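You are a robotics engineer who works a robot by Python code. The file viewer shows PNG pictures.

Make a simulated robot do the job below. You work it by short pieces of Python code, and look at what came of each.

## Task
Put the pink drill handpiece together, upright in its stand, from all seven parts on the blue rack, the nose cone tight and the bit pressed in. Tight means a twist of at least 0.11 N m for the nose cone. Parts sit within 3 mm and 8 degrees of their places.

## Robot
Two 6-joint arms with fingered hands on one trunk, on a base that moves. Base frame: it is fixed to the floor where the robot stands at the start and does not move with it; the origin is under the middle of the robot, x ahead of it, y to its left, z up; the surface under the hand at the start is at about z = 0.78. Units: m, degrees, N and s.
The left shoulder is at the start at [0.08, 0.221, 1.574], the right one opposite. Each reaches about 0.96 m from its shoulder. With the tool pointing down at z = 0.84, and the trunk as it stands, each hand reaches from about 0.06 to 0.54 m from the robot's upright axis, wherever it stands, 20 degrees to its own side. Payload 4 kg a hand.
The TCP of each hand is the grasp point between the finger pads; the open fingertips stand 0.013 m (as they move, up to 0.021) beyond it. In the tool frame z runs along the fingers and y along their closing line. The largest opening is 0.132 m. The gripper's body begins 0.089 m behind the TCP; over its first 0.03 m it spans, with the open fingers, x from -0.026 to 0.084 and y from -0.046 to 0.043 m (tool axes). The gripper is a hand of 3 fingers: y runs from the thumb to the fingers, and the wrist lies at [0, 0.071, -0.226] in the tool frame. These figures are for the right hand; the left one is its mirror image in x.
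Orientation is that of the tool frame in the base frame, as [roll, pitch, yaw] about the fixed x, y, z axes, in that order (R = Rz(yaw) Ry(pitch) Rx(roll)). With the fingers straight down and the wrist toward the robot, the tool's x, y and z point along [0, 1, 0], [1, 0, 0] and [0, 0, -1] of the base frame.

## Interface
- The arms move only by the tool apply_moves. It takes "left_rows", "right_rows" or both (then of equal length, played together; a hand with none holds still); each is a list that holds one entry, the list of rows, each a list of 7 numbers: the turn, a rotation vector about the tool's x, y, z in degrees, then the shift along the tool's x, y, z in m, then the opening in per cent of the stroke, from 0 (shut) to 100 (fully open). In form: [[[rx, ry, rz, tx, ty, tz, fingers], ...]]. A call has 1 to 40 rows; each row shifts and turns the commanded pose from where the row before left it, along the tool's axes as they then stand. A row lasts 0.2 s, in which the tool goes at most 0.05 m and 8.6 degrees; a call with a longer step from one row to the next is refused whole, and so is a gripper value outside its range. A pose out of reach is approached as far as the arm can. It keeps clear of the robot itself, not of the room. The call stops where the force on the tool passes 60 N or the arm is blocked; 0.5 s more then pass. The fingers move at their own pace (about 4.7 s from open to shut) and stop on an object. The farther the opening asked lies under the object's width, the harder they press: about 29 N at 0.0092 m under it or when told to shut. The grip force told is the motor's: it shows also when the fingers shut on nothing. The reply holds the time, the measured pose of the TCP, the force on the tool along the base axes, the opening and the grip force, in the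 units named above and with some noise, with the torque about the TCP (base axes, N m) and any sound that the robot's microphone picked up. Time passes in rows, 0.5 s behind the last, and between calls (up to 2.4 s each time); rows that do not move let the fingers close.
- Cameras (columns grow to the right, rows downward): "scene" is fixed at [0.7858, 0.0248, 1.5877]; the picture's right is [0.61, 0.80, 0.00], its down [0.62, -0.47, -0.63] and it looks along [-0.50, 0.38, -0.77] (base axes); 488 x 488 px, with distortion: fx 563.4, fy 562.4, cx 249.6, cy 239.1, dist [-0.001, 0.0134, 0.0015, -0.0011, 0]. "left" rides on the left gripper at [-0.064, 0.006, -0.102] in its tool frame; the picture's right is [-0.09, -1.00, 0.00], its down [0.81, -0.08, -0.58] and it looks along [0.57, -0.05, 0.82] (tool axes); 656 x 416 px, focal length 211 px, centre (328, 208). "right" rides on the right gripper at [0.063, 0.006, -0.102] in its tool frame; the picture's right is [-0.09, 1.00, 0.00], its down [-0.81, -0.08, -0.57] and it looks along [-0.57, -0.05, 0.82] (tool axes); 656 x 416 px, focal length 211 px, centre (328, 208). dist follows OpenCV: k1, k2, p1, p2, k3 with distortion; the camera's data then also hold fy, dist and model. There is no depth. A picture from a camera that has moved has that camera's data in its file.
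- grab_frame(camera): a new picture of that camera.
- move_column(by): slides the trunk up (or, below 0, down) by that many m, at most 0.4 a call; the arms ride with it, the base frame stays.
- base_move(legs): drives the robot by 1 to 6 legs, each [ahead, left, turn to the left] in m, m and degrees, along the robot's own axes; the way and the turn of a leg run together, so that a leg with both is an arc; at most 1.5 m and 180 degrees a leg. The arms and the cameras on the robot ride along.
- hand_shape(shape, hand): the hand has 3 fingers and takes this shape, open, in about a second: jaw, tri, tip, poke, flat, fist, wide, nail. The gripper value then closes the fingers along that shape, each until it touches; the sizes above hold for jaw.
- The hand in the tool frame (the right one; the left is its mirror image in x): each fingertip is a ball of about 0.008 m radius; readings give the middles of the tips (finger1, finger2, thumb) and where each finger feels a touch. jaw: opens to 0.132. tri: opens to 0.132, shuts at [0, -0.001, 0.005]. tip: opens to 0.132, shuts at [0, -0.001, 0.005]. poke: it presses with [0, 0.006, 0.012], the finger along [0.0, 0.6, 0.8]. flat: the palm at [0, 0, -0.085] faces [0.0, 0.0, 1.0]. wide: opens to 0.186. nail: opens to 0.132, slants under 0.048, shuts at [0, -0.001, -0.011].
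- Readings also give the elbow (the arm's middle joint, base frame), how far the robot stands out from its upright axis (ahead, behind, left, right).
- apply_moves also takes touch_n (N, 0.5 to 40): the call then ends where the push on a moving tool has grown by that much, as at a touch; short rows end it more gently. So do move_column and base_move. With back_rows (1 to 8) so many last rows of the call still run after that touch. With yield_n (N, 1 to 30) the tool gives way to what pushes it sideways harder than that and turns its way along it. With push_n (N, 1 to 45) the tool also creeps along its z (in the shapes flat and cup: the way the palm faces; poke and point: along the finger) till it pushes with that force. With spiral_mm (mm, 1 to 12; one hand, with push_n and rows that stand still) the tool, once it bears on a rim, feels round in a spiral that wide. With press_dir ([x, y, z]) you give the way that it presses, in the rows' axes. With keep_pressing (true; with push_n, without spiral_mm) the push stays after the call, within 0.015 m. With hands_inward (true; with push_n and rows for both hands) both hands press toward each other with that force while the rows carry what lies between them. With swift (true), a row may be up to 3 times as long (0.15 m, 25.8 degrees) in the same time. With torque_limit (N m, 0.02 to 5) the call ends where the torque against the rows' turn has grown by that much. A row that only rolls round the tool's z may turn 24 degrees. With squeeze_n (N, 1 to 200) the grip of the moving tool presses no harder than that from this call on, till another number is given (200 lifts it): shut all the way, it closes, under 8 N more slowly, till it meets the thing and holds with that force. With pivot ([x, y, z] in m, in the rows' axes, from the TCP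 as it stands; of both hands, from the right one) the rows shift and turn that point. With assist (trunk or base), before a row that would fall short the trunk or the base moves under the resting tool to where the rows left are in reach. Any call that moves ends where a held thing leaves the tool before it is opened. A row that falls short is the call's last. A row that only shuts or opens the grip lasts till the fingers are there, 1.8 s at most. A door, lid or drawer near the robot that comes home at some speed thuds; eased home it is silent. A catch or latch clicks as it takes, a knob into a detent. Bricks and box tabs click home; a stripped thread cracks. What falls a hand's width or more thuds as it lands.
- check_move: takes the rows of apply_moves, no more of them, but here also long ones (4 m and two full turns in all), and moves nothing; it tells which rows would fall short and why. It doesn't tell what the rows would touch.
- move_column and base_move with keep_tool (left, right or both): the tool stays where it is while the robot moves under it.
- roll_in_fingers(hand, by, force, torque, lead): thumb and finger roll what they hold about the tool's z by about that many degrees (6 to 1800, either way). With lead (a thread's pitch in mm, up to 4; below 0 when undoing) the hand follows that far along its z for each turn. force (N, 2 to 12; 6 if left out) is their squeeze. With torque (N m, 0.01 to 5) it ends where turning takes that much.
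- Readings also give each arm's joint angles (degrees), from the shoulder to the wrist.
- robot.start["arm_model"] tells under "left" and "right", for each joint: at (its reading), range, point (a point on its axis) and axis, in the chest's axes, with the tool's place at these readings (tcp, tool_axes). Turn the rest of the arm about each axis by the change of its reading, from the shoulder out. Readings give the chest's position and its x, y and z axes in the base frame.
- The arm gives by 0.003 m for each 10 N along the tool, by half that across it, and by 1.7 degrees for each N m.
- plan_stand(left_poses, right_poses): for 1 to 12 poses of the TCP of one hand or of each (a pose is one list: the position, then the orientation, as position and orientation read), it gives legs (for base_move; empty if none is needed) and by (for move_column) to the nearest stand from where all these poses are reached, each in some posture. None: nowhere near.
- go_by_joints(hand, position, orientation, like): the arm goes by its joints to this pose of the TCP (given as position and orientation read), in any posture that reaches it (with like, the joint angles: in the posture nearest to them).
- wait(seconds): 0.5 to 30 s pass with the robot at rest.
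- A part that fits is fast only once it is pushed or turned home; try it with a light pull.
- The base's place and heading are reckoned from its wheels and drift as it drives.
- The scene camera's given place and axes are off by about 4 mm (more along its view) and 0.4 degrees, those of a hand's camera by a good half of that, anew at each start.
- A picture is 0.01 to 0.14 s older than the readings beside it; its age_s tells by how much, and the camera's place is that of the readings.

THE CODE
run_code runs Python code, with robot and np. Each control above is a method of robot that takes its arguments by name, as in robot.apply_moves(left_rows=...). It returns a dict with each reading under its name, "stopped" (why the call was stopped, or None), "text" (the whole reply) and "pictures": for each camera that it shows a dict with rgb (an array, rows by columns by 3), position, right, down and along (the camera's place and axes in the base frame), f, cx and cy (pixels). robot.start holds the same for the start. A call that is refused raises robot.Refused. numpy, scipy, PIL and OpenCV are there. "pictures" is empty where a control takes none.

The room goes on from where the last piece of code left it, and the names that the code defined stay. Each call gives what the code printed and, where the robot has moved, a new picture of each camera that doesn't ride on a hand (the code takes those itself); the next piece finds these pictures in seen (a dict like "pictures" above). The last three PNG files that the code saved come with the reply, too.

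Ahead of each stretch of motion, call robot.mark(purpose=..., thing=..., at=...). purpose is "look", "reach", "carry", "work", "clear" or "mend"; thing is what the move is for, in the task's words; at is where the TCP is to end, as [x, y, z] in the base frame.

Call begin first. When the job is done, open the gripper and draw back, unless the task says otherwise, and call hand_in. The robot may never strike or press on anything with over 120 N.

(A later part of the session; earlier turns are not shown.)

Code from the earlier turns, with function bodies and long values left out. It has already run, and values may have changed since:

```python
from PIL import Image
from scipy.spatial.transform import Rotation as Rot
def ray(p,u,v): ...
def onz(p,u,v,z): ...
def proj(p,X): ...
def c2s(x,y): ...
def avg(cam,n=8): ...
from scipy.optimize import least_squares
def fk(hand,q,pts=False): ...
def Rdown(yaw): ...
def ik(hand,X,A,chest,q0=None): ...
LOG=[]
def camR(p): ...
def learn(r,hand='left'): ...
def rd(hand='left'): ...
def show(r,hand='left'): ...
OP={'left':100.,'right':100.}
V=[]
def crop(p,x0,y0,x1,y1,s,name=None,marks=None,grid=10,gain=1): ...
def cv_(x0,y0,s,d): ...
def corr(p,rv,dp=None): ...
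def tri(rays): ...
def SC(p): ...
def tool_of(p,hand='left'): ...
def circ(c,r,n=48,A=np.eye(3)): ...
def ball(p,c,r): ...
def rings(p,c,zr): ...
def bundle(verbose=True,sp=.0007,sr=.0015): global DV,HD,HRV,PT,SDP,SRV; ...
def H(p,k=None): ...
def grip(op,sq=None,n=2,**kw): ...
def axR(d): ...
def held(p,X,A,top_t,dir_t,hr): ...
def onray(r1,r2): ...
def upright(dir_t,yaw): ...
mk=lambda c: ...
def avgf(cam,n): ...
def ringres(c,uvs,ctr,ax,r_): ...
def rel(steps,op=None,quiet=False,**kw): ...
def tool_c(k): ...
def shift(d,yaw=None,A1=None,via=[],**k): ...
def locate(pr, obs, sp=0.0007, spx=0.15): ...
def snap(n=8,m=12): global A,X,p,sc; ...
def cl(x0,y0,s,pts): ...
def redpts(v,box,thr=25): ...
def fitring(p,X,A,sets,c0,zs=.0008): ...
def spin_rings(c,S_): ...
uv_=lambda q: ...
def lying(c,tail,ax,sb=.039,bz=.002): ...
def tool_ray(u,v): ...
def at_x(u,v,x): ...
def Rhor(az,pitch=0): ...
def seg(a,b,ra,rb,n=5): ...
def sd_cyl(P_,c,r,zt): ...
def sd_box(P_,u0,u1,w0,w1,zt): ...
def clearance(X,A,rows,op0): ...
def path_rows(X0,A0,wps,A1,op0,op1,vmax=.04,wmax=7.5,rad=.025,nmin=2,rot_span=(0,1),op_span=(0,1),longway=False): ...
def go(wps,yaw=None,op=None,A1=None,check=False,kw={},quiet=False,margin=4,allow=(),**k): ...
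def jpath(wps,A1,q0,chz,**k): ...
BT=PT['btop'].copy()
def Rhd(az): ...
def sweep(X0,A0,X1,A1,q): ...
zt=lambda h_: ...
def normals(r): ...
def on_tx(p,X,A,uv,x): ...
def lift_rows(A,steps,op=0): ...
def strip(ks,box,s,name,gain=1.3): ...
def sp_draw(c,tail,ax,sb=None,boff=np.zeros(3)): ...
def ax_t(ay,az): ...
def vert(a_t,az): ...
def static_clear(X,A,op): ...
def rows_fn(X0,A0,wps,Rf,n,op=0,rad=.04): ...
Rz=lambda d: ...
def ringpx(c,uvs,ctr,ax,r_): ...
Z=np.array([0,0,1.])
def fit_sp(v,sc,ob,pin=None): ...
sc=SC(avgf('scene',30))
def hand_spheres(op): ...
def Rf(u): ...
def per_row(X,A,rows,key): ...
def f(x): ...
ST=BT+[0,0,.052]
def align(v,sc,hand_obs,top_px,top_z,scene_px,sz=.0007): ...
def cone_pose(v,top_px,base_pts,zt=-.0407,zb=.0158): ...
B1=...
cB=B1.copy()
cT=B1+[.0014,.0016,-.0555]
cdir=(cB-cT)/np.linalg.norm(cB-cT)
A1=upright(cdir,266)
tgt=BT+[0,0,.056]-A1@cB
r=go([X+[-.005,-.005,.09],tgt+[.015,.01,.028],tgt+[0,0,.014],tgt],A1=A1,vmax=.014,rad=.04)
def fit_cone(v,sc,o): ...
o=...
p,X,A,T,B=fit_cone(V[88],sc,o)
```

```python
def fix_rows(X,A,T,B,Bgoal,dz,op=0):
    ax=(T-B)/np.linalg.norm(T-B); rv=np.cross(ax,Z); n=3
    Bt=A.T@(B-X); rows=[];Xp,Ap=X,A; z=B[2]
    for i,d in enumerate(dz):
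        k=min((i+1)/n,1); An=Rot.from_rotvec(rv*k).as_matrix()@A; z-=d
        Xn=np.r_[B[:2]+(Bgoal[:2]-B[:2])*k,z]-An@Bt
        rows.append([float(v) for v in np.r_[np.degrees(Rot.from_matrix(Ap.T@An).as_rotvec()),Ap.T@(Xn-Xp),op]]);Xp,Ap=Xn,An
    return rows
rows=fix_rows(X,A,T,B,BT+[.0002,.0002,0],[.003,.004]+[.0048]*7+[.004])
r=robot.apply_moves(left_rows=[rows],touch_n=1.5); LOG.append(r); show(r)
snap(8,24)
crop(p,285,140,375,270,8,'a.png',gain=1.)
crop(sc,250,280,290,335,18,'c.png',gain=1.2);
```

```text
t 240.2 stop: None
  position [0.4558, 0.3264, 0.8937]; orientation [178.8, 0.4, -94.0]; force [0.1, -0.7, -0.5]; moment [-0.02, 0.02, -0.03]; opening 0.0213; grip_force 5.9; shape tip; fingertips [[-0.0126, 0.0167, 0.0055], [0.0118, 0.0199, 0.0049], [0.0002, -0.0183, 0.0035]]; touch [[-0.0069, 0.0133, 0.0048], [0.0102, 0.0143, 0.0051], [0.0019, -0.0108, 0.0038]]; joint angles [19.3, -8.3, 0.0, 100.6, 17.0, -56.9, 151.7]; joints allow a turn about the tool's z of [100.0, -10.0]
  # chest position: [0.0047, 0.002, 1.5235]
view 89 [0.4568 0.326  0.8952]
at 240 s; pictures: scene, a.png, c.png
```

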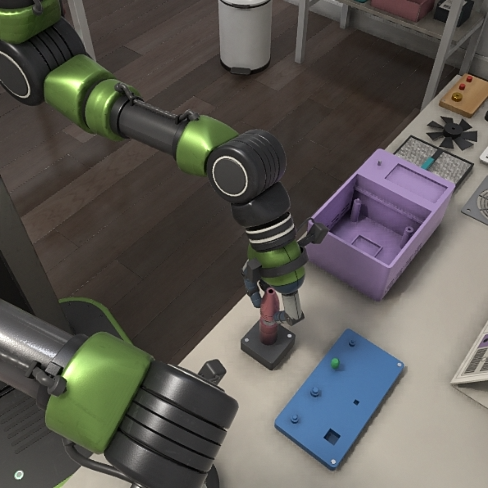

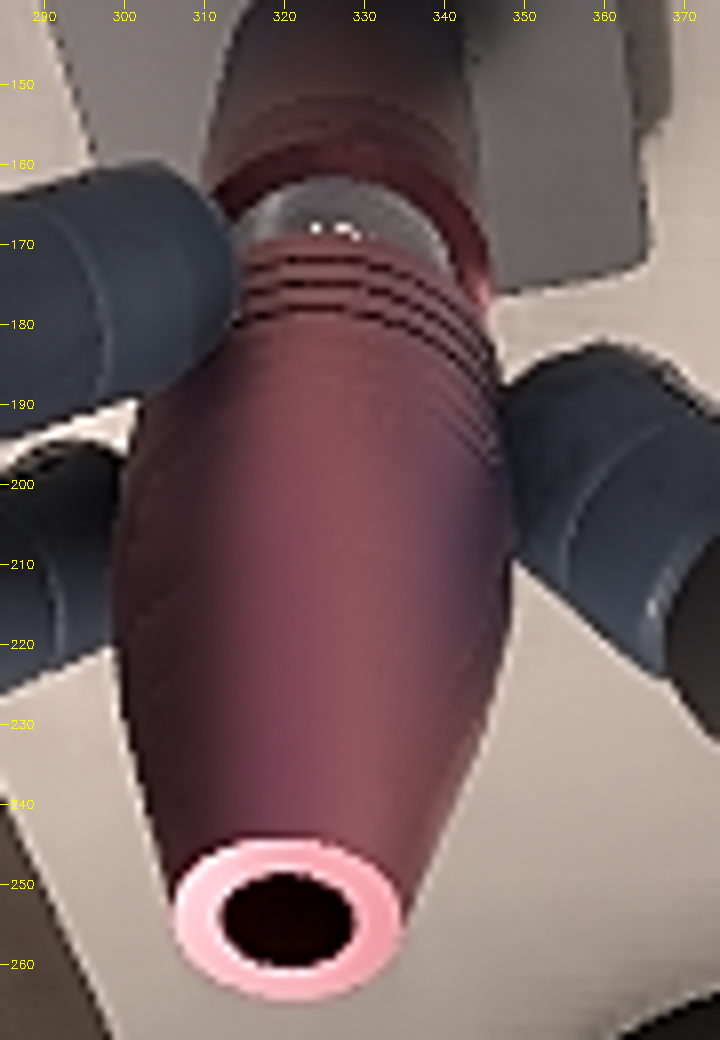

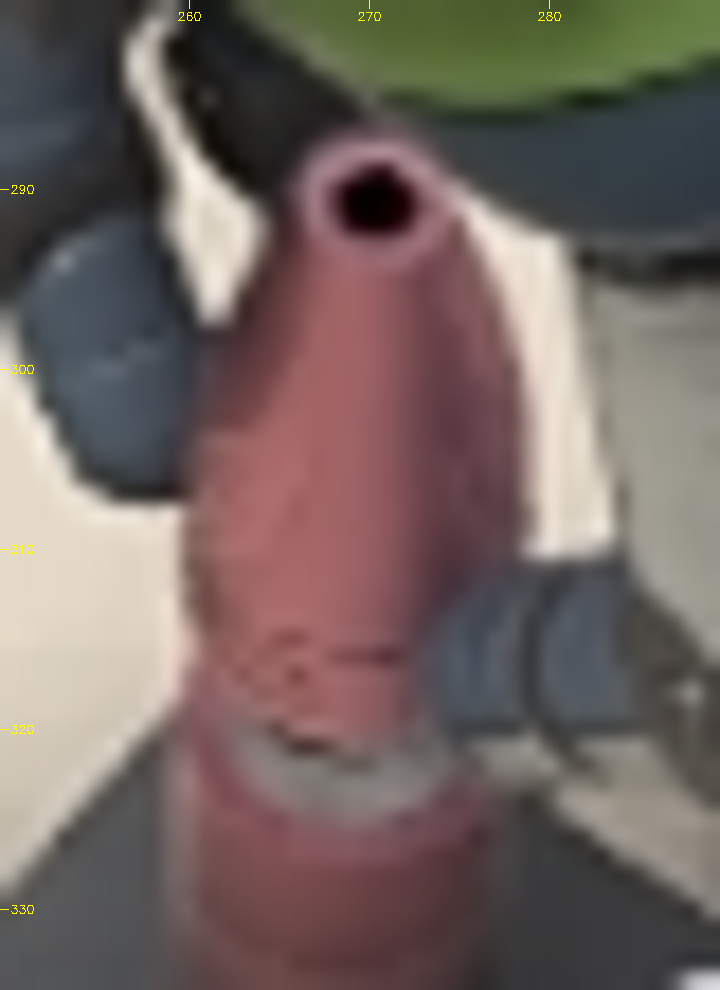

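```python
o=dict(ht=cl(285,140,8,[(288,920)])[0],hb=o['hb'],hsh=cl(285,140,8,[(215,193),(260,155),(330,135),(400,148),(455,190),(488,255),(494,295)]),
 st=cl(250,280,18,[(374,202)])[0],sb=cl(250,280,18,[(183,600),(205,672),(250,718),(300,740),(360,750),(410,740)]))
p,X,A,T,B=fit_cone(V[89],sc,o)
assert np.linalg.norm((B-BT)[:2])<.002 and np.linalg.norm((T-BT)[:2])<.0025
rows=fix_rows(X,A,T,B,BT+[.0001,.0001,0],[.0006,.0007,.001]+[.0012]*14)
r=robot.apply_moves(left_rows=[rows],touch_n=1.8); LOG.append(r); show(r); normals(r)
snap(8,24)
crop(p,285,140,375,275,8,'a.png',gain=1.2)
crop(sc,250,280,290,335,18,'c.png',gain=1.2);
```

```text
[-0.704  -0.6424 -0.3516  2.6701  3.8978  2.9169  2.2518 -0.2142] [-0.7 -0.6 -0.4 -0.2 -0.4 -0.5  0.2  0.8  0.6  0.5 -0.3 -0.9  0.1  1.5 -0.2  0.4  0.8  0.7  1.   0.5 -1.2 -0.3  0.6  0.6 -0.4 -0.9 -0.1] 
top-BT [-0.4919 -0.1526 66.419 ] base-BT [-0.1762 -0.0724 10.3952]
t 243.6 stop: stopped in row 14 (left hand): the force on the tool changed by as much as was asked; the commanded pose now lies on the row's line, as far along as the tool got
  position [0.4553, 0.3272, 0.881]; orientation [178.6, 0.3, -94.1]; force [-0.8, 0.8, -0.4]; moment [0.0, 0.03, 0.0]; opening 0.0208; grip_force 5.7; shape tip; fingertips [[-0.012, 0.0166, 0.0047], [0.0118, 0.0199, 0.0049], [0.0002, -0.0183, 0.0035]]; touch [[-0.0055, 0.013, 0.0049], [0.0103, 0.014, 0.0052], [0.0022, -0.0124, 0.0044]]; joint angles [19.3, -8.1, 0.0, 98.2, 17.4, -54.7, 150.9]; joints allow a turn about the tool's z of [100.0, -10.0]
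  # chest position: [0.0045, 0.0021, 1.5235]
  # stopped in row 14 (left hand): the force on the tool changed by as much as was asked; the commanded pose now lies on the row's line, as far along as the tool got
    [-12.   16.6   4.7] [ 6.5 -3.6  0.2] wedge 3.0
    [11.8 19.9  4.9] [-1.5 -5.9  0.3] wedge 3.0
    [  0.2 -18.3   3.5] [2.  5.9 0.9] wedge 9.0
view 90 [0.4561 0.3252 0.8818]
at 244 s; pictures: scene, a.png, c.png
```

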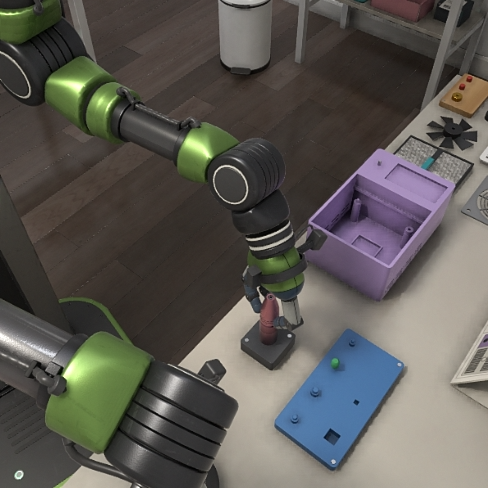

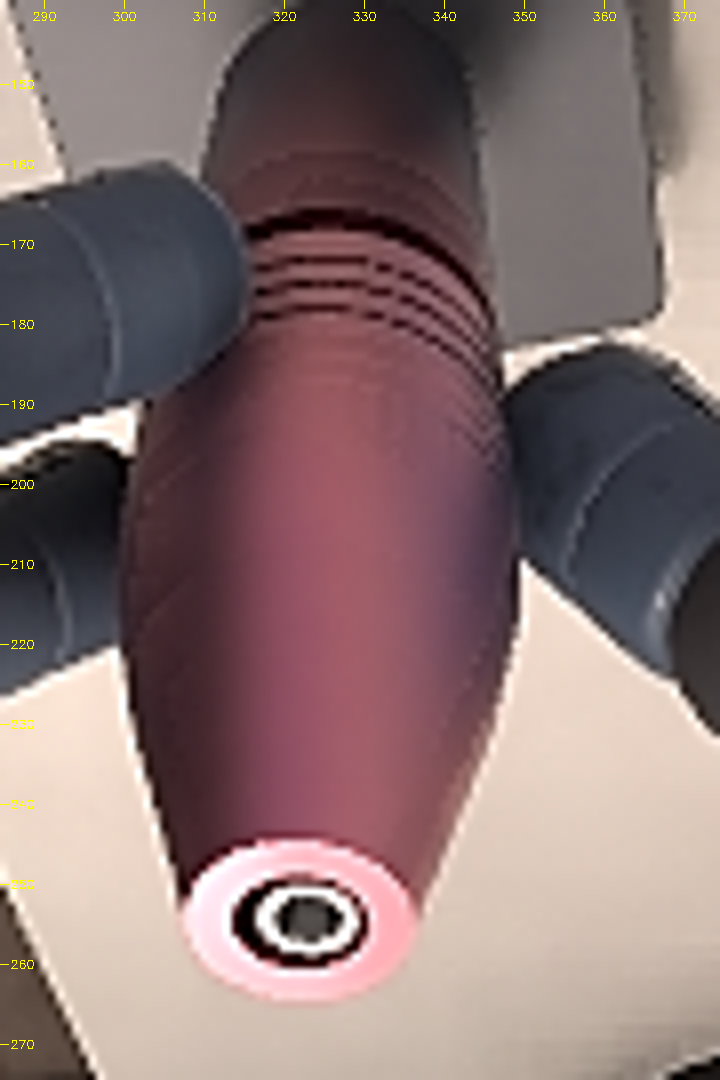

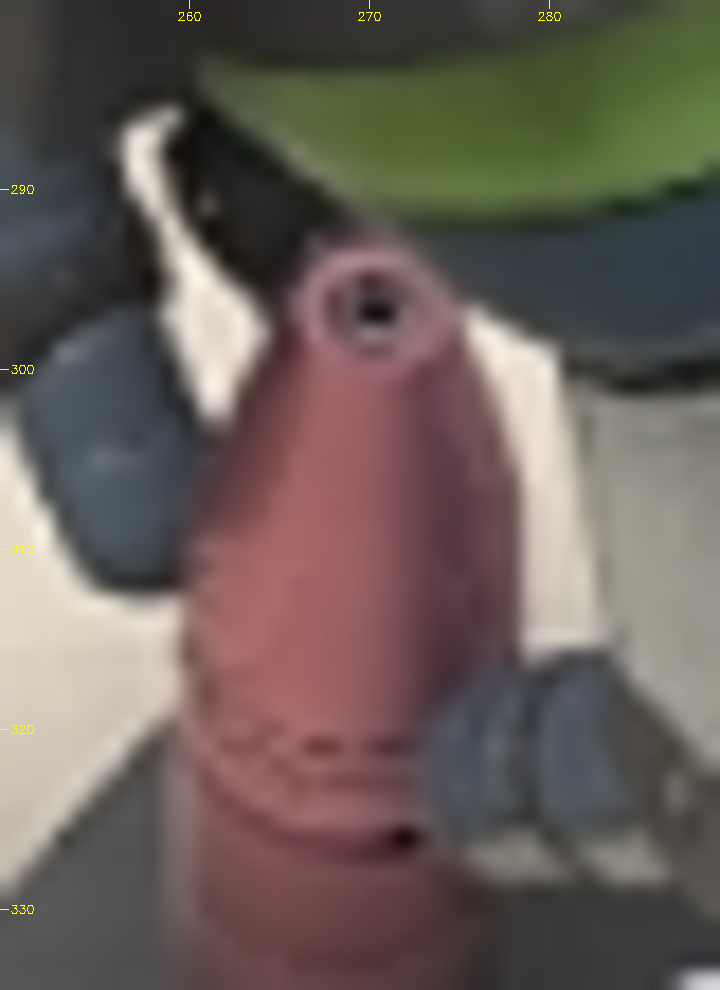

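```python
X,A=rd(); robot.mark(purpose='work',thing='nose cone',at=[0.456,0.321,0.880])
piv=[0.0026,0.0021,0.005]
ax=A.T@np.array([0,0,-1.])
rows=[[*map(float,ax*a),0,0,0,0] for a in [0,3,6]+[8.3]*9+[5,2]]
r=robot.apply_moves(left_rows=[rows],pivot=piv,push_n=2,torque_limit=.13); LOG.append(r); show(r); normals(r)
snap(8,24)
crop(p,285,140,375,275,8,'a.png',gain=1.2)
crop(sc,250,280,290,335,18,'c.png',gain=1.2);
```

```text
t 246.8 stop: None
  position [0.4554, 0.3219, 0.8808]; orientation [178.4, 0.0, 175.5]; force [0.6, 2.2, 0.6]; moment [-0.02, -0.06, 0.05]; opening 0.0209; grip_force 6.0; shape tip; fingertips [[-0.012, 0.0166, 0.0047], [0.0117, 0.0191, 0.0047], [-0.0005, -0.0188, 0.0032]]; touch [[-0.0059, 0.0123, 0.0053], [0.0093, 0.0143, 0.0054], [0.0026, -0.0122, 0.0035]]; joint angles [23.4, 5.1, 0.0, 83.9, 34.8, -105.9, 66.7]; joints allow a turn about the tool's z of [20.0, -100.0]
  # chest position: [0.0055, 0.0023, 1.5235]
    [-12.   16.6   4.7] [ 6.1 -4.3  0.6] wedge 8.0
    [11.7 19.1  4.7] [-2.4 -4.8  0.7] wedge 8.0
    [ -0.5 -18.8   3.2] [3.1 6.6 0.3] wedge 3.0
view 91 [0.4564 0.3194 0.8795]
at 247 s; pictures: scene, a.png, c.png
```

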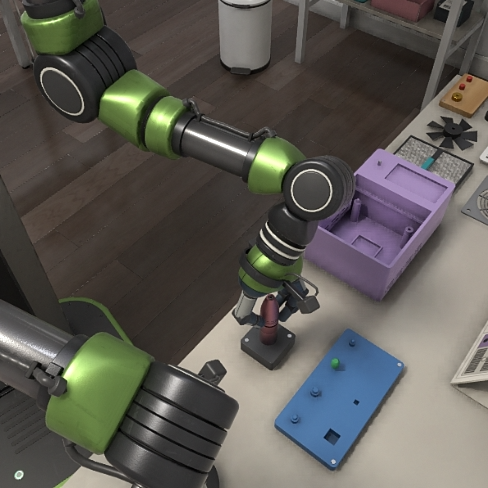

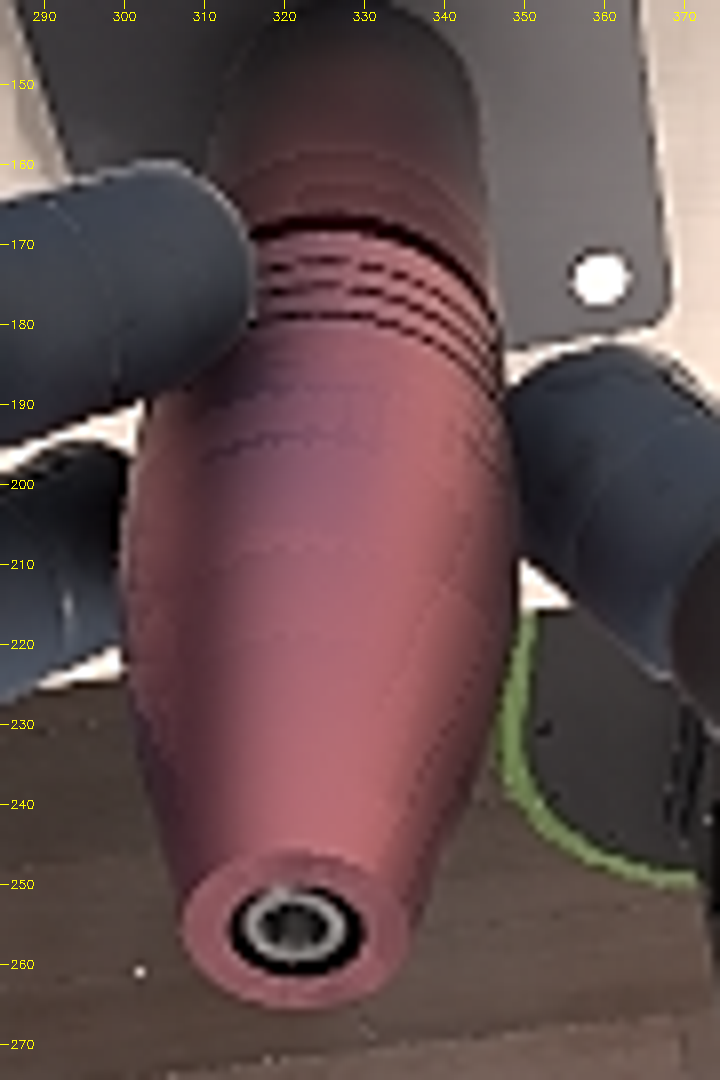

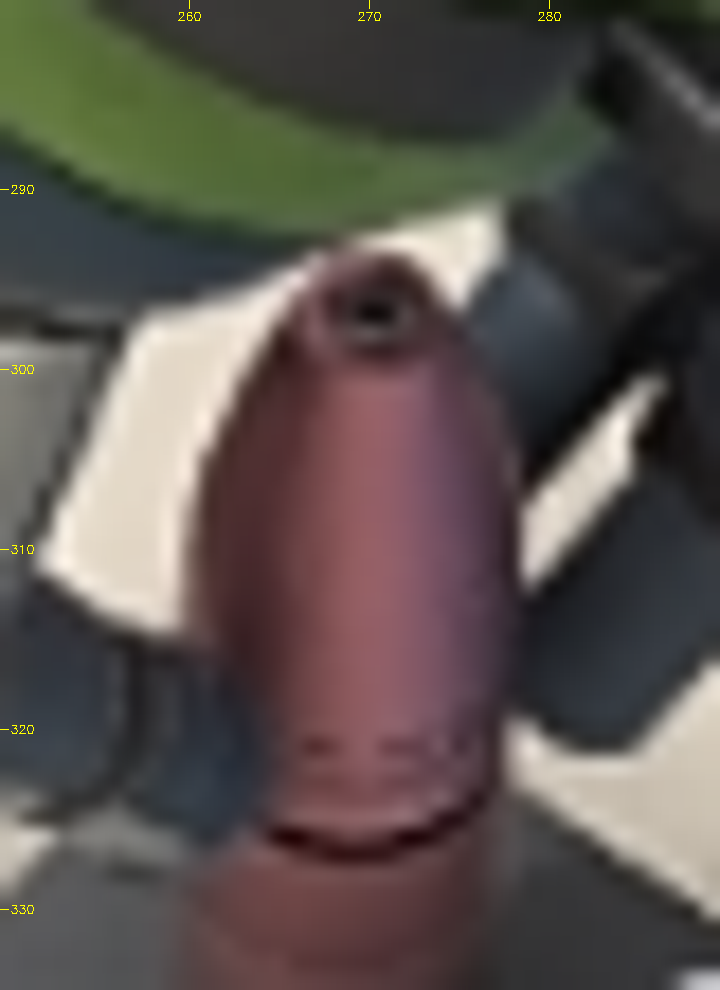

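```python
def prof(k,x0=323,x1=329,y0=160,y1=182): return V[k]['rgb'][y0:y1,x0:x1,0].astype(float).mean(1)
for k in (90,91): print(k,np.round(prof(k)).astype(int))
Image.fromarray(np.vstack([crop(V[k],308,158,352,190,18,gain=1.5) for k in (90,91)])).save('a.png')
print(LOG[-1]['text'])
```

```text
90 [ 66  69  67  66  68  78  25  26  45 123 113 119  51 117 116  44 117 119  53 114 117 120]
91 [ 69  73  78  69  73  78  63  26  22 118 112 119  64 106 117  82  97 112 105  51 116 110]
clock: 246.8
left_position: [0.4554, 0.3219, 0.8808]
left_orientation: [178.4, 0.0, 175.5]
left_force: [0.6, 2.2, 0.6]
left_moment: [-0.02, -0.06, 0.05]
left_opening: 0.0209
left_grip_force: 6.0
left_shape: tip
left_fingertips: [[-0.012, 0.0166, 0.0047], [0.0117, 0.0191, 0.0047], [-0.0005, -0.0188, 0.0032]]
left_touch: [[-0.0059, 0.0123, 0.0053], [0.0093, 0.0143, 0.0054], [0.0026, -0.0122, 0.0035]]
left_joint angles: [23.4, 5.1, 0.0, 83.9, 34.8, -105.9, 66.7]
left_elbow: [0.147, 0.2485, 1.1544]
right_position: [0.5635, 0.0764, 0.9666]
right_orientation: [-179.9, 0.1, 90.1]
right_force: [-0.2, 0.3, 0.2]
right_moment: [-0.02, 0.02, 0.01]
right_opening: 0.132
right_grip_force: 0.0
right_shape: jaw
right_fingertips: [[0.0119, 0.0743, 0.0056], [-0.0118, 0.0744, 0.0055], [0.0004, -0.0749, 0.0039]]
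right_joint angles: [-28.4, 45.6, 0.0, 35.0, 19.7, -115.7, 31.3]
right_elbow: [0.338, -0.0831, 1.2893]
left joints allow a turn about the tool's z of: [20.0, -100.0]
trunk travel left (down, up): [-0.776, 0.064]
robot x, y, heading: [0.0017, 0.0004, -0.1]
stands out: [0.7, 0.29, 0.448, 0.316]
chest position: [0.0055, 0.0023, 1.5235]
chest axes: [[1.0, 0.0, -0.0029], [0.0, 1.0, -0.0012], [0.0029, 0.0012, 1.0]]
at 247 s; pictures: a.png
```

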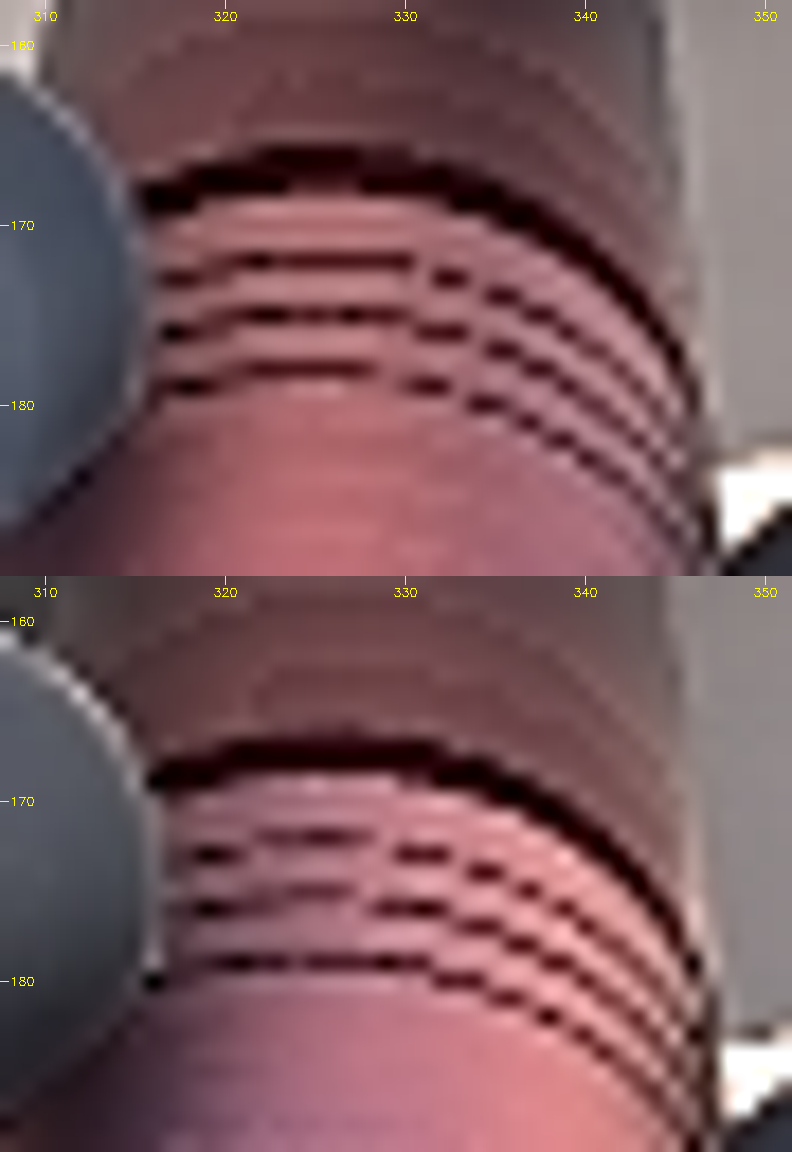

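```python
r=robot.roll_in_fingers(hand='left',by=180,force=8,lead=2); LOG.append(r); show(r); normals(r)
OP['left']=r['left_opening']/.00132
snap(8,24)
print(np.round(prof(len(V)-1)).astype(int))
crop(p,285,140,375,275,8,'a.png',gain=1.2)
crop(sc,250,280,290,335,18,'c.png',gain=1.2);
```

```text
t 269.2 stop: None
  position [0.4548, 0.3224, 0.8783]; orientation [178.5, 0.6, 175.5]; force [0.9, 0.3, 0.3]; mean force [-0.46, -0.04, 0.02]; moment [0.02, -0.04, -0.01]; opening 0.0304; grip_force 0.1; shape tip; fingertips [[-0.0118, 0.0234, 0.0054], [0.0115, 0.0231, 0.0049], [-0.0008, -0.0249, 0.0044]]; joint angles [24.0, 4.7, 0.0, 84.0, 35.0, -105.7, 65.8]
  # chest position: [0.0051, 0.0022, 1.5235]
  # fingers rolled: 180.0
  # strokes: 3
    [-11.8  23.4   5.4] None
    [11.5 23.1  4.9] None
    [ -0.8 -24.9   4.4] None
view 92 [0.4541 0.3207 0.8785]
[ 75  70  70  75  73  16  31 124 119 129  52 124 127  48 122 123  61 113 118 120 120 121]
at 269 s; pictures: scene, a.png, c.png
```

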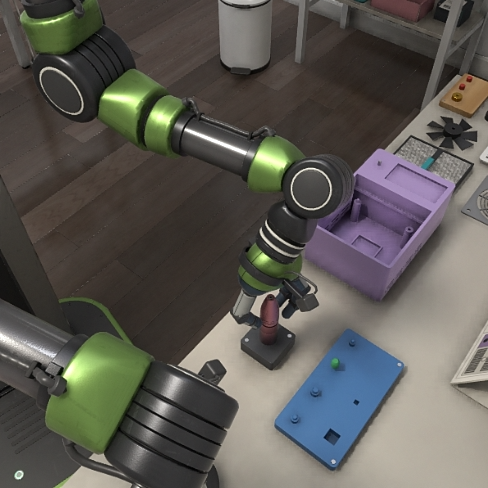

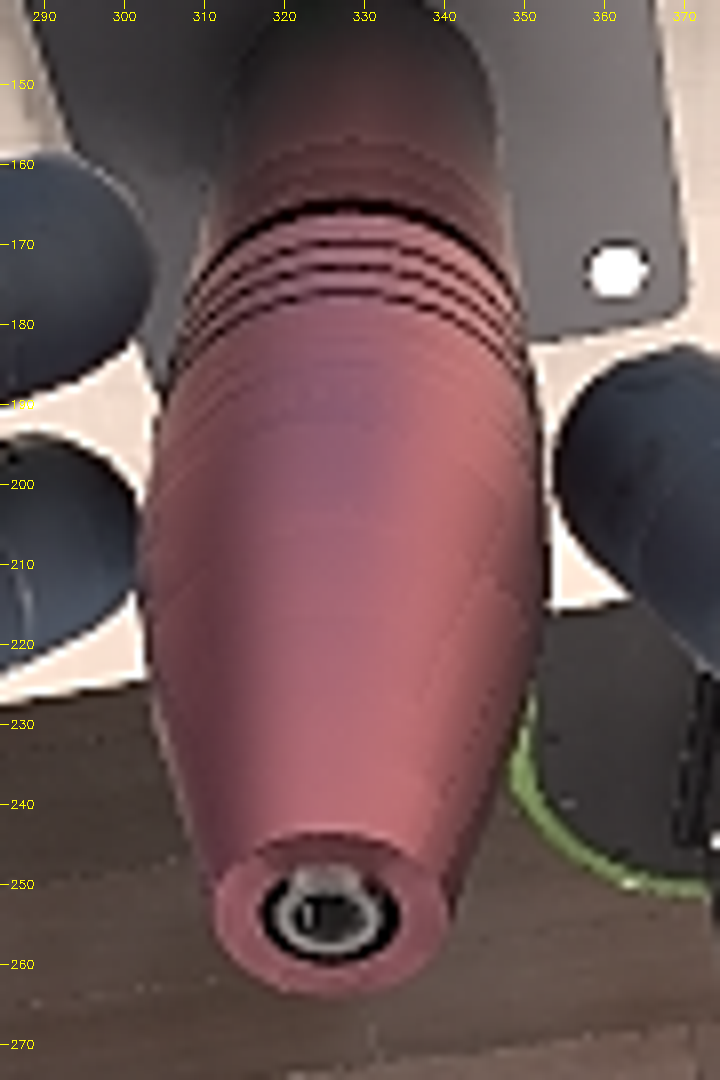

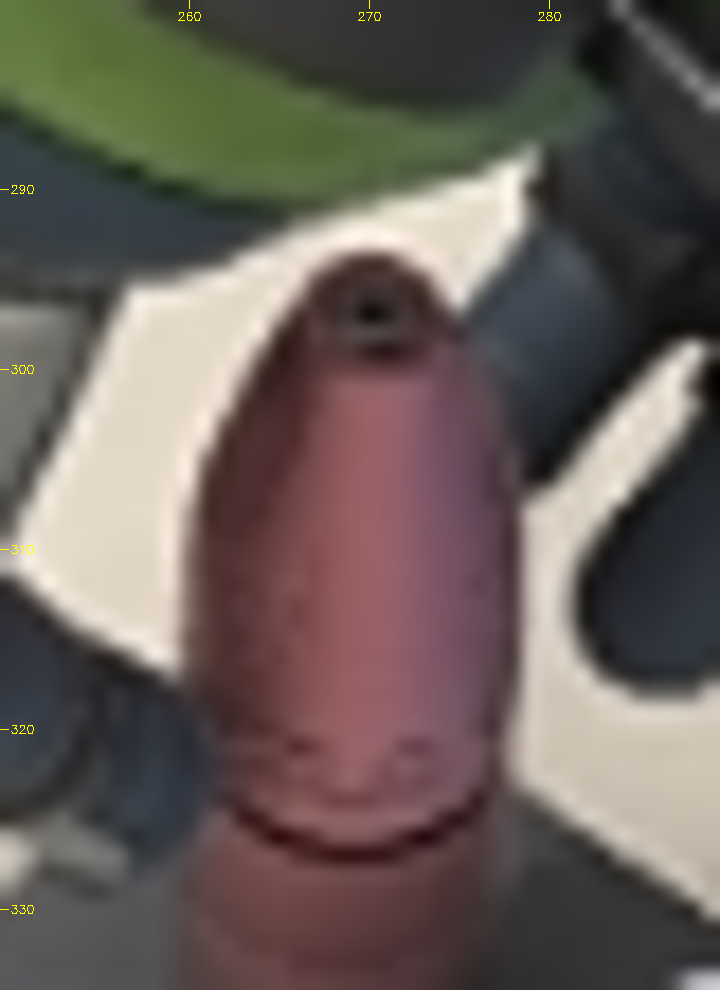

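```python
for dz in (0,.03,.06):
    rows=[[0,0,0,0,0,dz,25]]+[[0,0,20,0,0,0,25]]*13
    print(dz,robot.check_move(left_rows=[rows])['text'][:230])
print(robot.start['arm_model']['left'])
```

```text
0 left hand would fall short: row 3, 4, 5, 6, 7, 8, 9, 10, 11, 12, 13, 14 (row 3: joint 5 at its end (1 is at the shoulder); short by 0.001 m and 18.0 degrees; another posture of the arm reaches the last pose; with assist the robot 
0.03 left hand would fall short: row 3, 4, 5, 6, 7, 8, 9, 14 (row 3: joint 5 at its end (1 is at the shoulder); short by 0.001 m and 3.0 degrees; another posture of the arm reaches the last pose; with assist the robot looks for a place
0.06 left hand would fall short: row 14 (row 14: joint 6 at its end (1 is at the shoulder); short by 0.002 m and 13.0 degrees; another posture of the arm reaches the last pose; with assist the robot looks for a place from which the row
{'at': [65.0, 31.22, 0.0, 64.38, -38.28, -110.12, -73.86], 'range': [[-107.0, 107.0], [-66.0, 124.0], [0.0, 0.0], [2.0, 147.0], [-164.0, 164.0], [-115.0, 115.0], [-172.0, 172.0]], 'point': [[0.0758, 0.2171, 0.1044], [0.076, 0.2173, 0.0008], [0.1009, 0.2704, -0.0952], [0.1727, 0.4235, -0.2995], [0.2203, 0.5256, -0.3263], [0.3181, 0.7354, -0.3029], [0.2733, 0.7355, -0.3567]], 'axis': [[-0.0025, -0.0022, 1.0], [0.9063, -0.4227, 0.0013], [0.0, 0.0, 0.0], [0.9063, -0.4227, 0.0013], [-0.4204, -0.9017, -0.1006], [0.7385, -0.2757, -0.6153], [0.6396, -0.0025, 0.7687]], 'slides': [False, False, False, False, False, False, False], 'tcp': [0.2483, 0.7361, -0.5288], 'tool_axes': [[-0.0002, 1.0, 0.0034], [1.0, 0.0002, 0.0042], [0.0042, 0.0034, -1.0]]}
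at 269 s; pictures: scene
```

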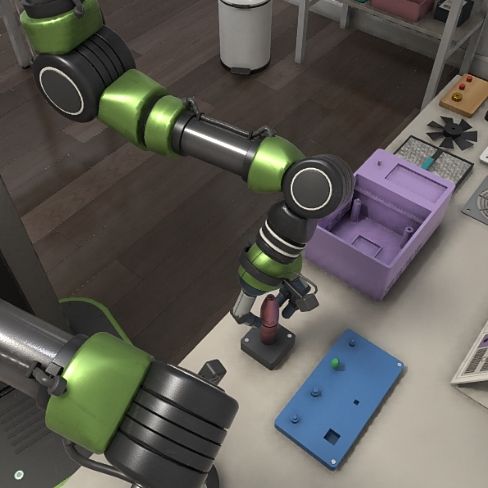

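```python
r=grip(32,None,1)
r=robot.move_column(by=.06,keep_tool='left'); LOG.append(r); show(r)
snap(8,12)
crop(p,285,140,375,275,8,'a.png',gain=1.2);
```

```text
t 269.8 stop: None
  position [0.4547, 0.3223, 0.8782]; orientation [178.5, 0.6, 175.5]; force [0.3, -0.7, 0.5]; mean force [0.07, -0.12, -0.04]; moment [0.0, 0.01, 0.04]; opening 0.042; grip_force 0.0; shape tip; fingertips [[-0.0121, 0.0292, 0.0053], [0.0117, 0.0286, 0.0049], [0.0005, -0.0307, 0.0035]]; joint angles [24.0, 4.7, 0.0, 84.0, 35.0, -105.7, 65.8]; joints allow a turn about the tool's z of [20.0, -100.0]
  # chest position: [0.0051, 0.0022, 1.5235]
t 271.6 stop: None
  position [0.4548, 0.3226, 0.8783]; orientation [178.5, 0.6, 175.5]; force [-0.2, 0.8, 0.7]; moment [-0.03, -0.02, -0.02]; opening 0.0417; grip_force 0.1; shape tip; fingertips [[-0.0121, 0.0292, 0.0053], [0.0117, 0.0286, 0.0049], [0.0005, -0.0307, 0.0035]]; joint angles [24.0, 6.9, 0.0, 71.1, 33.8, -96.8, 59.6]
  # chest position: [0.004, 0.0019, 1.5834]
view 93 [0.4541 0.321  0.8786]
at 272 s; pictures: scene, a.png
```

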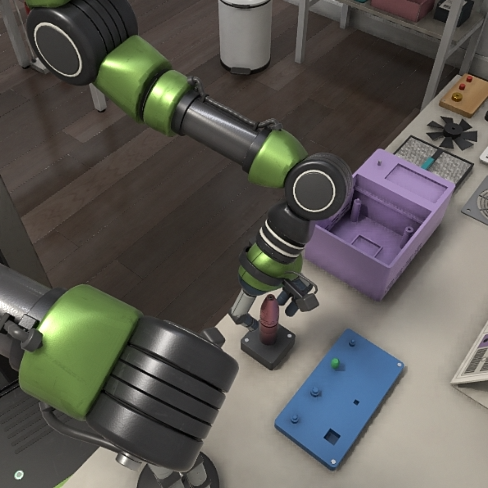

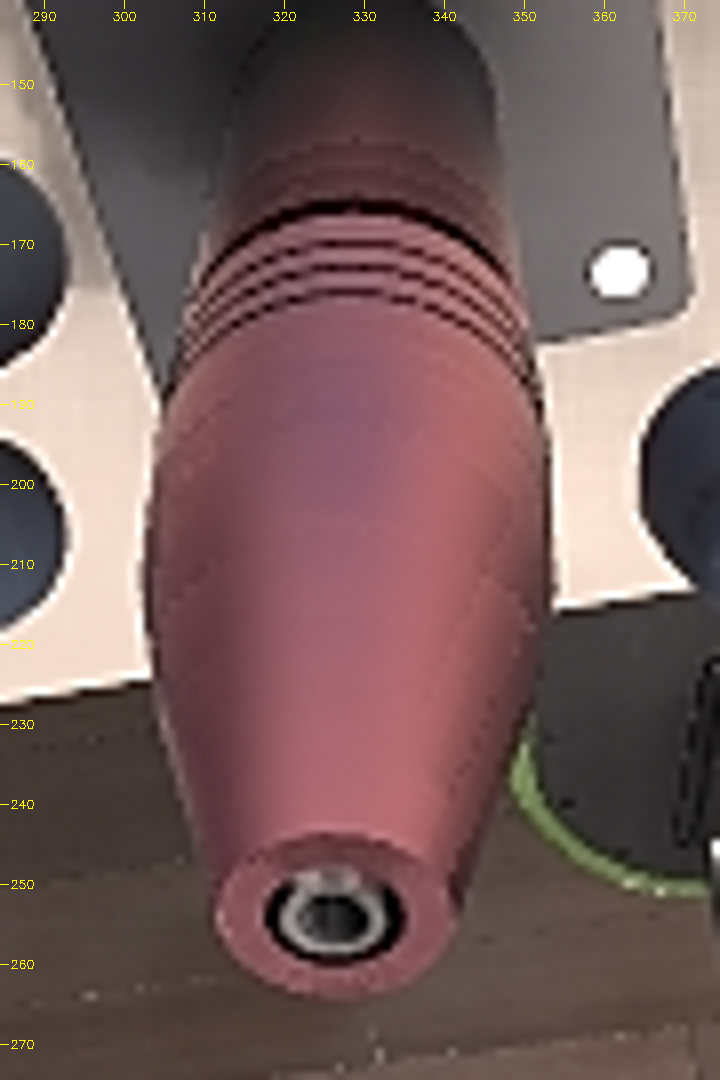

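```python
q=onz(p,*cl(285,140,8,[(336,918)])[0],ST[2]); print(A.T@(np.r_[q[:2],X[2]-.005]-X))
A1=Rdown(175.5); Xg=np.r_[q[:2],X[2]+.0005]-A1@np.array([.0006,.0022,0]); print((Xg-X)*1000)
r=shift(Xg-X,A1=A1,op=22,vmax=.002,margin=2,allow=('body',),quiet=True)
r=grip(0,14,2); normals(r)
def turn(angs,dz=0,**kw):
    rows=[[0,0,float(a),0,0,float(dz*a/360),0] for a in angs]
    r=robot.apply_moves(left_rows=[rows],pivot=[0,.0022,0],**kw); LOG.append(r); show(r); normals(r); return r
r=turn([3,6]+[8.4]*12+[6,3],dz=.0015,torque_limit=.12)
snap(8,12)
print(np.round(prof(len(V)-1)).astype(int))
crop(p,285,140,375,275,8,'a.png',gain=1.2);
```

```text
[0.0008 0.0003 0.005 ]
[-0.3057 -1.7839  0.5   ]
2 rows; clearance {'body': 1.3, 'spindle': 4.3}
t 274.3 stop: None
  position [0.4544, 0.3208, 0.8791]; orientation [179.9, -0.4, 175.3]; force [0.3, 0.3, -0.1]; mean force [0.11, 0.27, 0.23]; moment [0.02, -0.03, -0.02]; opening 0.0207; grip_force 11.6; shape tip; fingertips [[-0.0124, 0.0165, 0.0052], [0.0115, 0.0187, 0.0049], [0.0003, -0.018, 0.003]]; touch [[-0.0068, 0.0123, 0.0049], [0.009, 0.0125, 0.0051], [-0.001, -0.0116, 0.0033]]; joint angles [24.1, 7.8, 0.0, 69.8, 34.5, -97.9, 60.0]; joints allow a turn about the tool's z of [240.0, -100.0]
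  # chest position: [0.0041, 0.0021, 1.5834]
    [-12.4  16.5   5.2] [ 5.6 -4.2 -0.3] wedge -4.0
    [11.5 18.7  4.9] [-2.5 -6.2  0.2] wedge 2.0
    [  0.3 -18.    3. ] [-1.3  6.4  0.3] wedge 3.0
t 278.1 stop: None
  position [0.4521, 0.3245, 0.879]; orientation [-179.7, 0.1, 56.5]; force [-2.8, -1.6, 0.4]; moment [0.02, 0.0, 0.03]; opening 0.0209; grip_force 13.9; shape tip; fingertips [[-0.0124, 0.0165, 0.0052], [0.0115, 0.0187, 0.0049], [-0.0004, -0.0167, 0.0033]]; touch [[-0.0082, 0.0129, 0.0048], [0.0086, 0.013, 0.0041], [-0.0008, -0.0113, 0.0027]]; joint angles [8.4, 11.2, 0.0, 65.1, -26.8, -106.6, -42.7]; joints allow a turn about the tool's z of [120.0, -220.0]
  # chest position: [0.0039, 0.0014, 1.5834]
    [-12.4  16.5   5.2] [ 4.2 -3.6 -0.4] wedge -6.0
    [11.5 18.7  4.9] [-2.9 -5.7 -0.8] wedge -8.0
    [ -0.4 -16.7   3.3] [-0.4  5.4 -0.6] wedge -6.0
view 94 [0.4509 0.3245 0.8786]
[ 87  91  94  92  65  78 136 130 133  60 137 138  60 137 136  65 129 132 132 134 136 137]
at 278 s; pictures: scene, a.png
```

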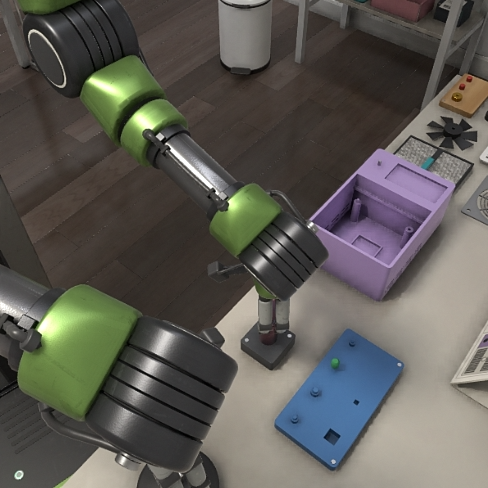

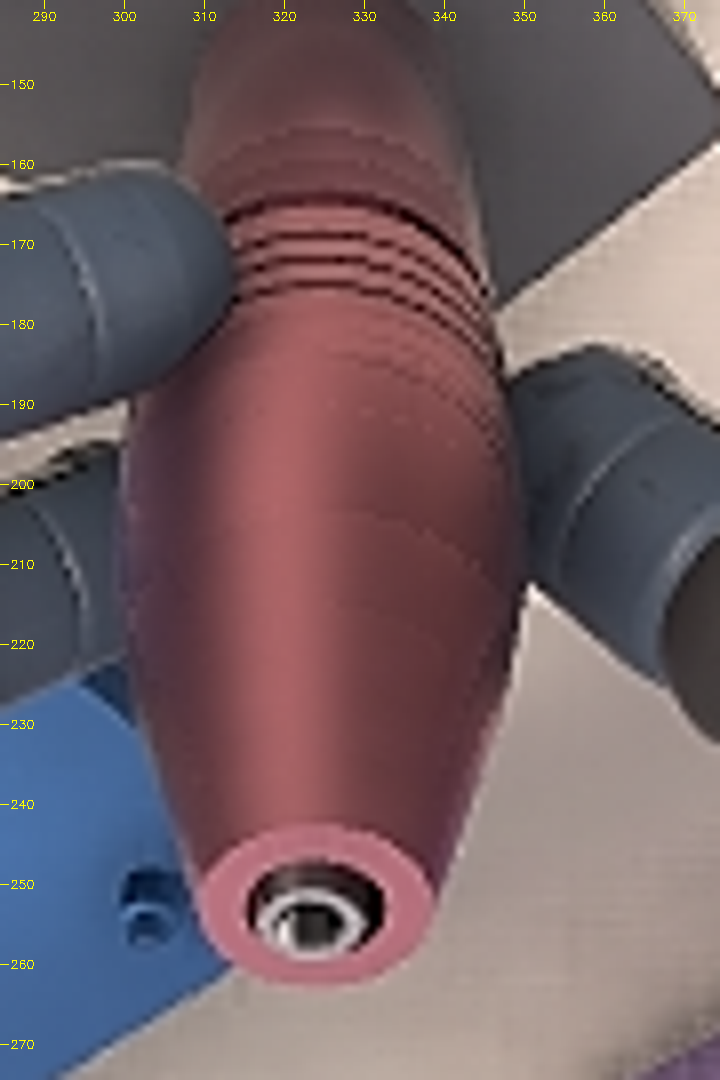

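```python
r=turn([3,6]+[8.4]*11+[6,3],dz=.0015,torque_limit=.12)
snap(8,12)
print(np.round(prof(len(V)-1)).astype(int))
crop(p,285,140,375,275,8,'a.png',gain=1.2);crop(sc,250,280,290,335,18,'c.png',gain=1.2);
```

```text
t 281.9 stop: None
  position [0.456, 0.3253, 0.8787]; orientation [-180.0, 0.1, -53.6]; force [-1.5, 0.2, -0.6]; moment [-0.02, 0.02, 0.02]; opening 0.0209; grip_force 14.3; shape tip; fingertips [[-0.0124, 0.0165, 0.0052], [0.0115, 0.0187, 0.0049], [-0.0004, -0.0167, 0.0033]]; touch [[-0.0076, 0.0124, 0.0049], [0.0087, 0.0131, 0.0057], [-0.0014, -0.0097, 0.0032]]; joint angles [11.0, -6.8, 0.0, 86.1, -23.4, -44.4, -142.9]; joints allow a turn about the tool's z of [10.0, -330.0]
  # chest position: [0.0037, 0.0017, 1.5834]
    [-12.4  16.5   5.2] [ 4.8 -4.1 -0.3] wedge -4.0
    [11.5 18.7  4.9] [-2.8 -5.6  0.8] wedge 8.0
    [ -0.4 -16.7   3.3] [-1.   7.  -0.1] wedge -1.0
view 95 [0.4558 0.3243 0.8784]
[ 72  76  78  92  17  18 143 130 138  52 135 136  59 130 133 100 107 134 133 133 135 138]
at 282 s; pictures: scene, a.png, c.png
```

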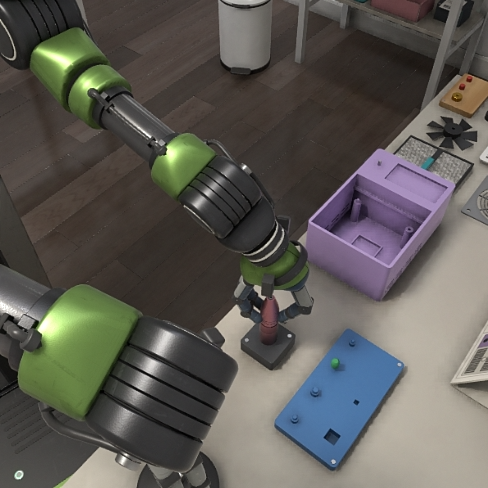

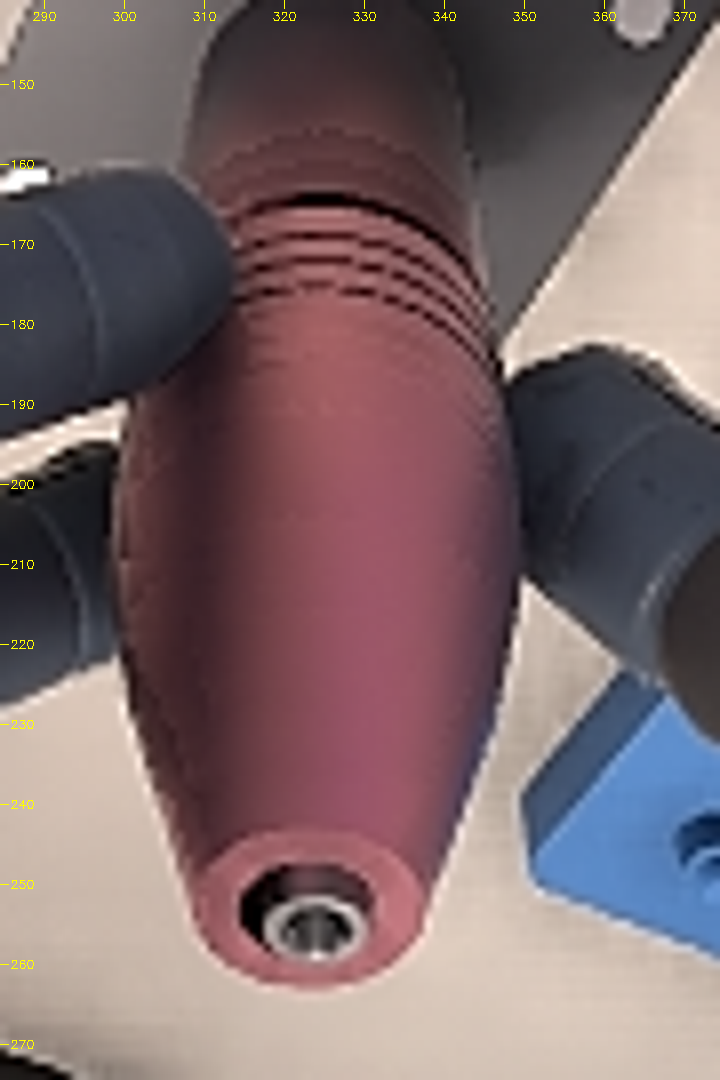

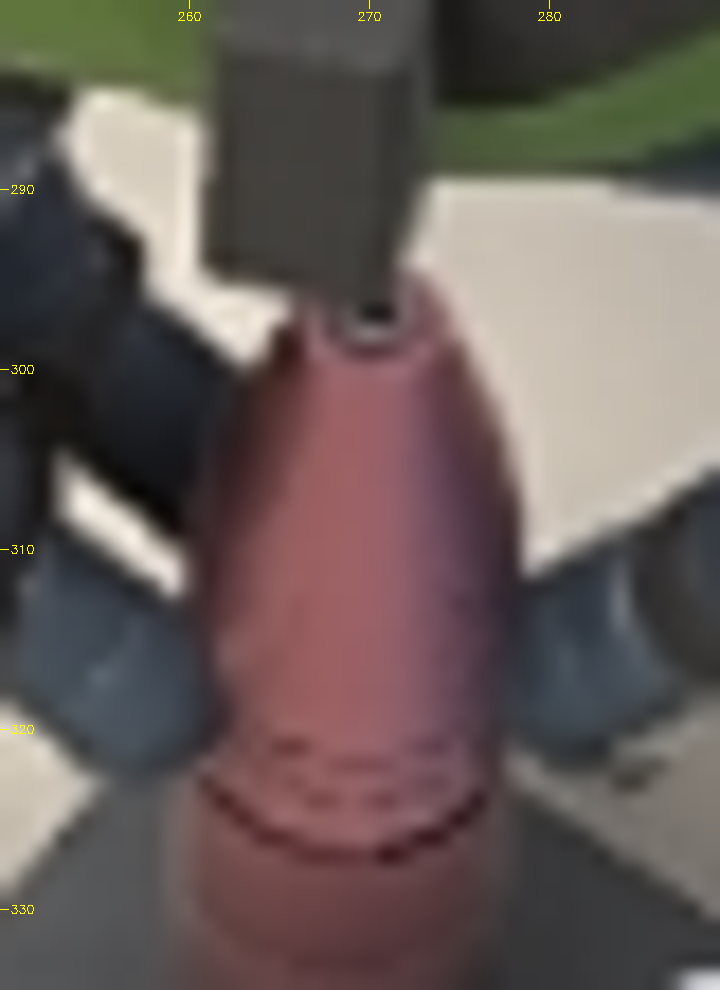

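```python
def rewind(total,op=31):
    n=int(np.ceil(total/21))+2; w=np.minimum(np.minimum(np.arange(1,n+1),np.arange(n,0,-1))/3.,1); w=w/w.sum()*total
    rows=[[0,0,0,0,0,0,op]]+[[0,0,-float(a),0,0,0,op] for a in w]
    assert 'every row' in robot.check_move(left_rows=[rows])['text']
    r=robot.apply_moves(left_rows=[rows],pivot=[0,.0022,0]); OP['left']=op; LOG.append(r); show(r); return r
r=grip(28,None,1); assert r['left_opening']>.03 and not r.get('left_touch')
r=rewind(322)
snap(8,12)
crop(p,285,140,375,275,8,'a.png',gain=1.2);crop(sc,250,280,290,335,18,'c.png',gain=1.2);
```

```text
t 283.5 stop: None
  position [0.4562, 0.3253, 0.8795]; orientation [-180.0, 0.1, -53.6]; force [-0.7, -0.2, -0.4]; mean force [0.08, 0.27, -0.89]; moment [-0.03, 0.01, -0.03]; opening 0.0374; grip_force 0.1; shape tip; fingertips [[-0.0118, 0.0267, 0.0053], [0.0119, 0.0264, 0.0048], [0.0003, -0.0267, 0.0039]]; joint angles [10.9, -6.9, 0.0, 86.3, -23.4, -44.5, -142.9]; joints allow a turn about the tool's z of [10.0, -330.0]
  # chest position: [0.0043, 0.0004, 1.5839]
t 288.0 stop: None
  position [0.4563, 0.3251, 0.8801]; orientation [-180.0, 0.1, -91.9]; force [0.7, 0.1, -0.1]; moment [0.0, -0.02, 0.0]; opening 0.0411; grip_force 0.0; shape tip; fingertips [[-0.0126, 0.0287, 0.0052], [0.0124, 0.0281, 0.0049], [-0.0004, -0.0286, 0.003]]; joint angles [18.9, -7.0, 0.0, 86.4, 19.6, -42.8, 149.1]; joints allow a turn about the tool's z of [330.0, -10.0]
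  # chest position: [0.0044, 0.0006, 1.5839]
view 96 [0.4568 0.3218 0.8804]
at 288 s; pictures: scene, a.png, c.png
```

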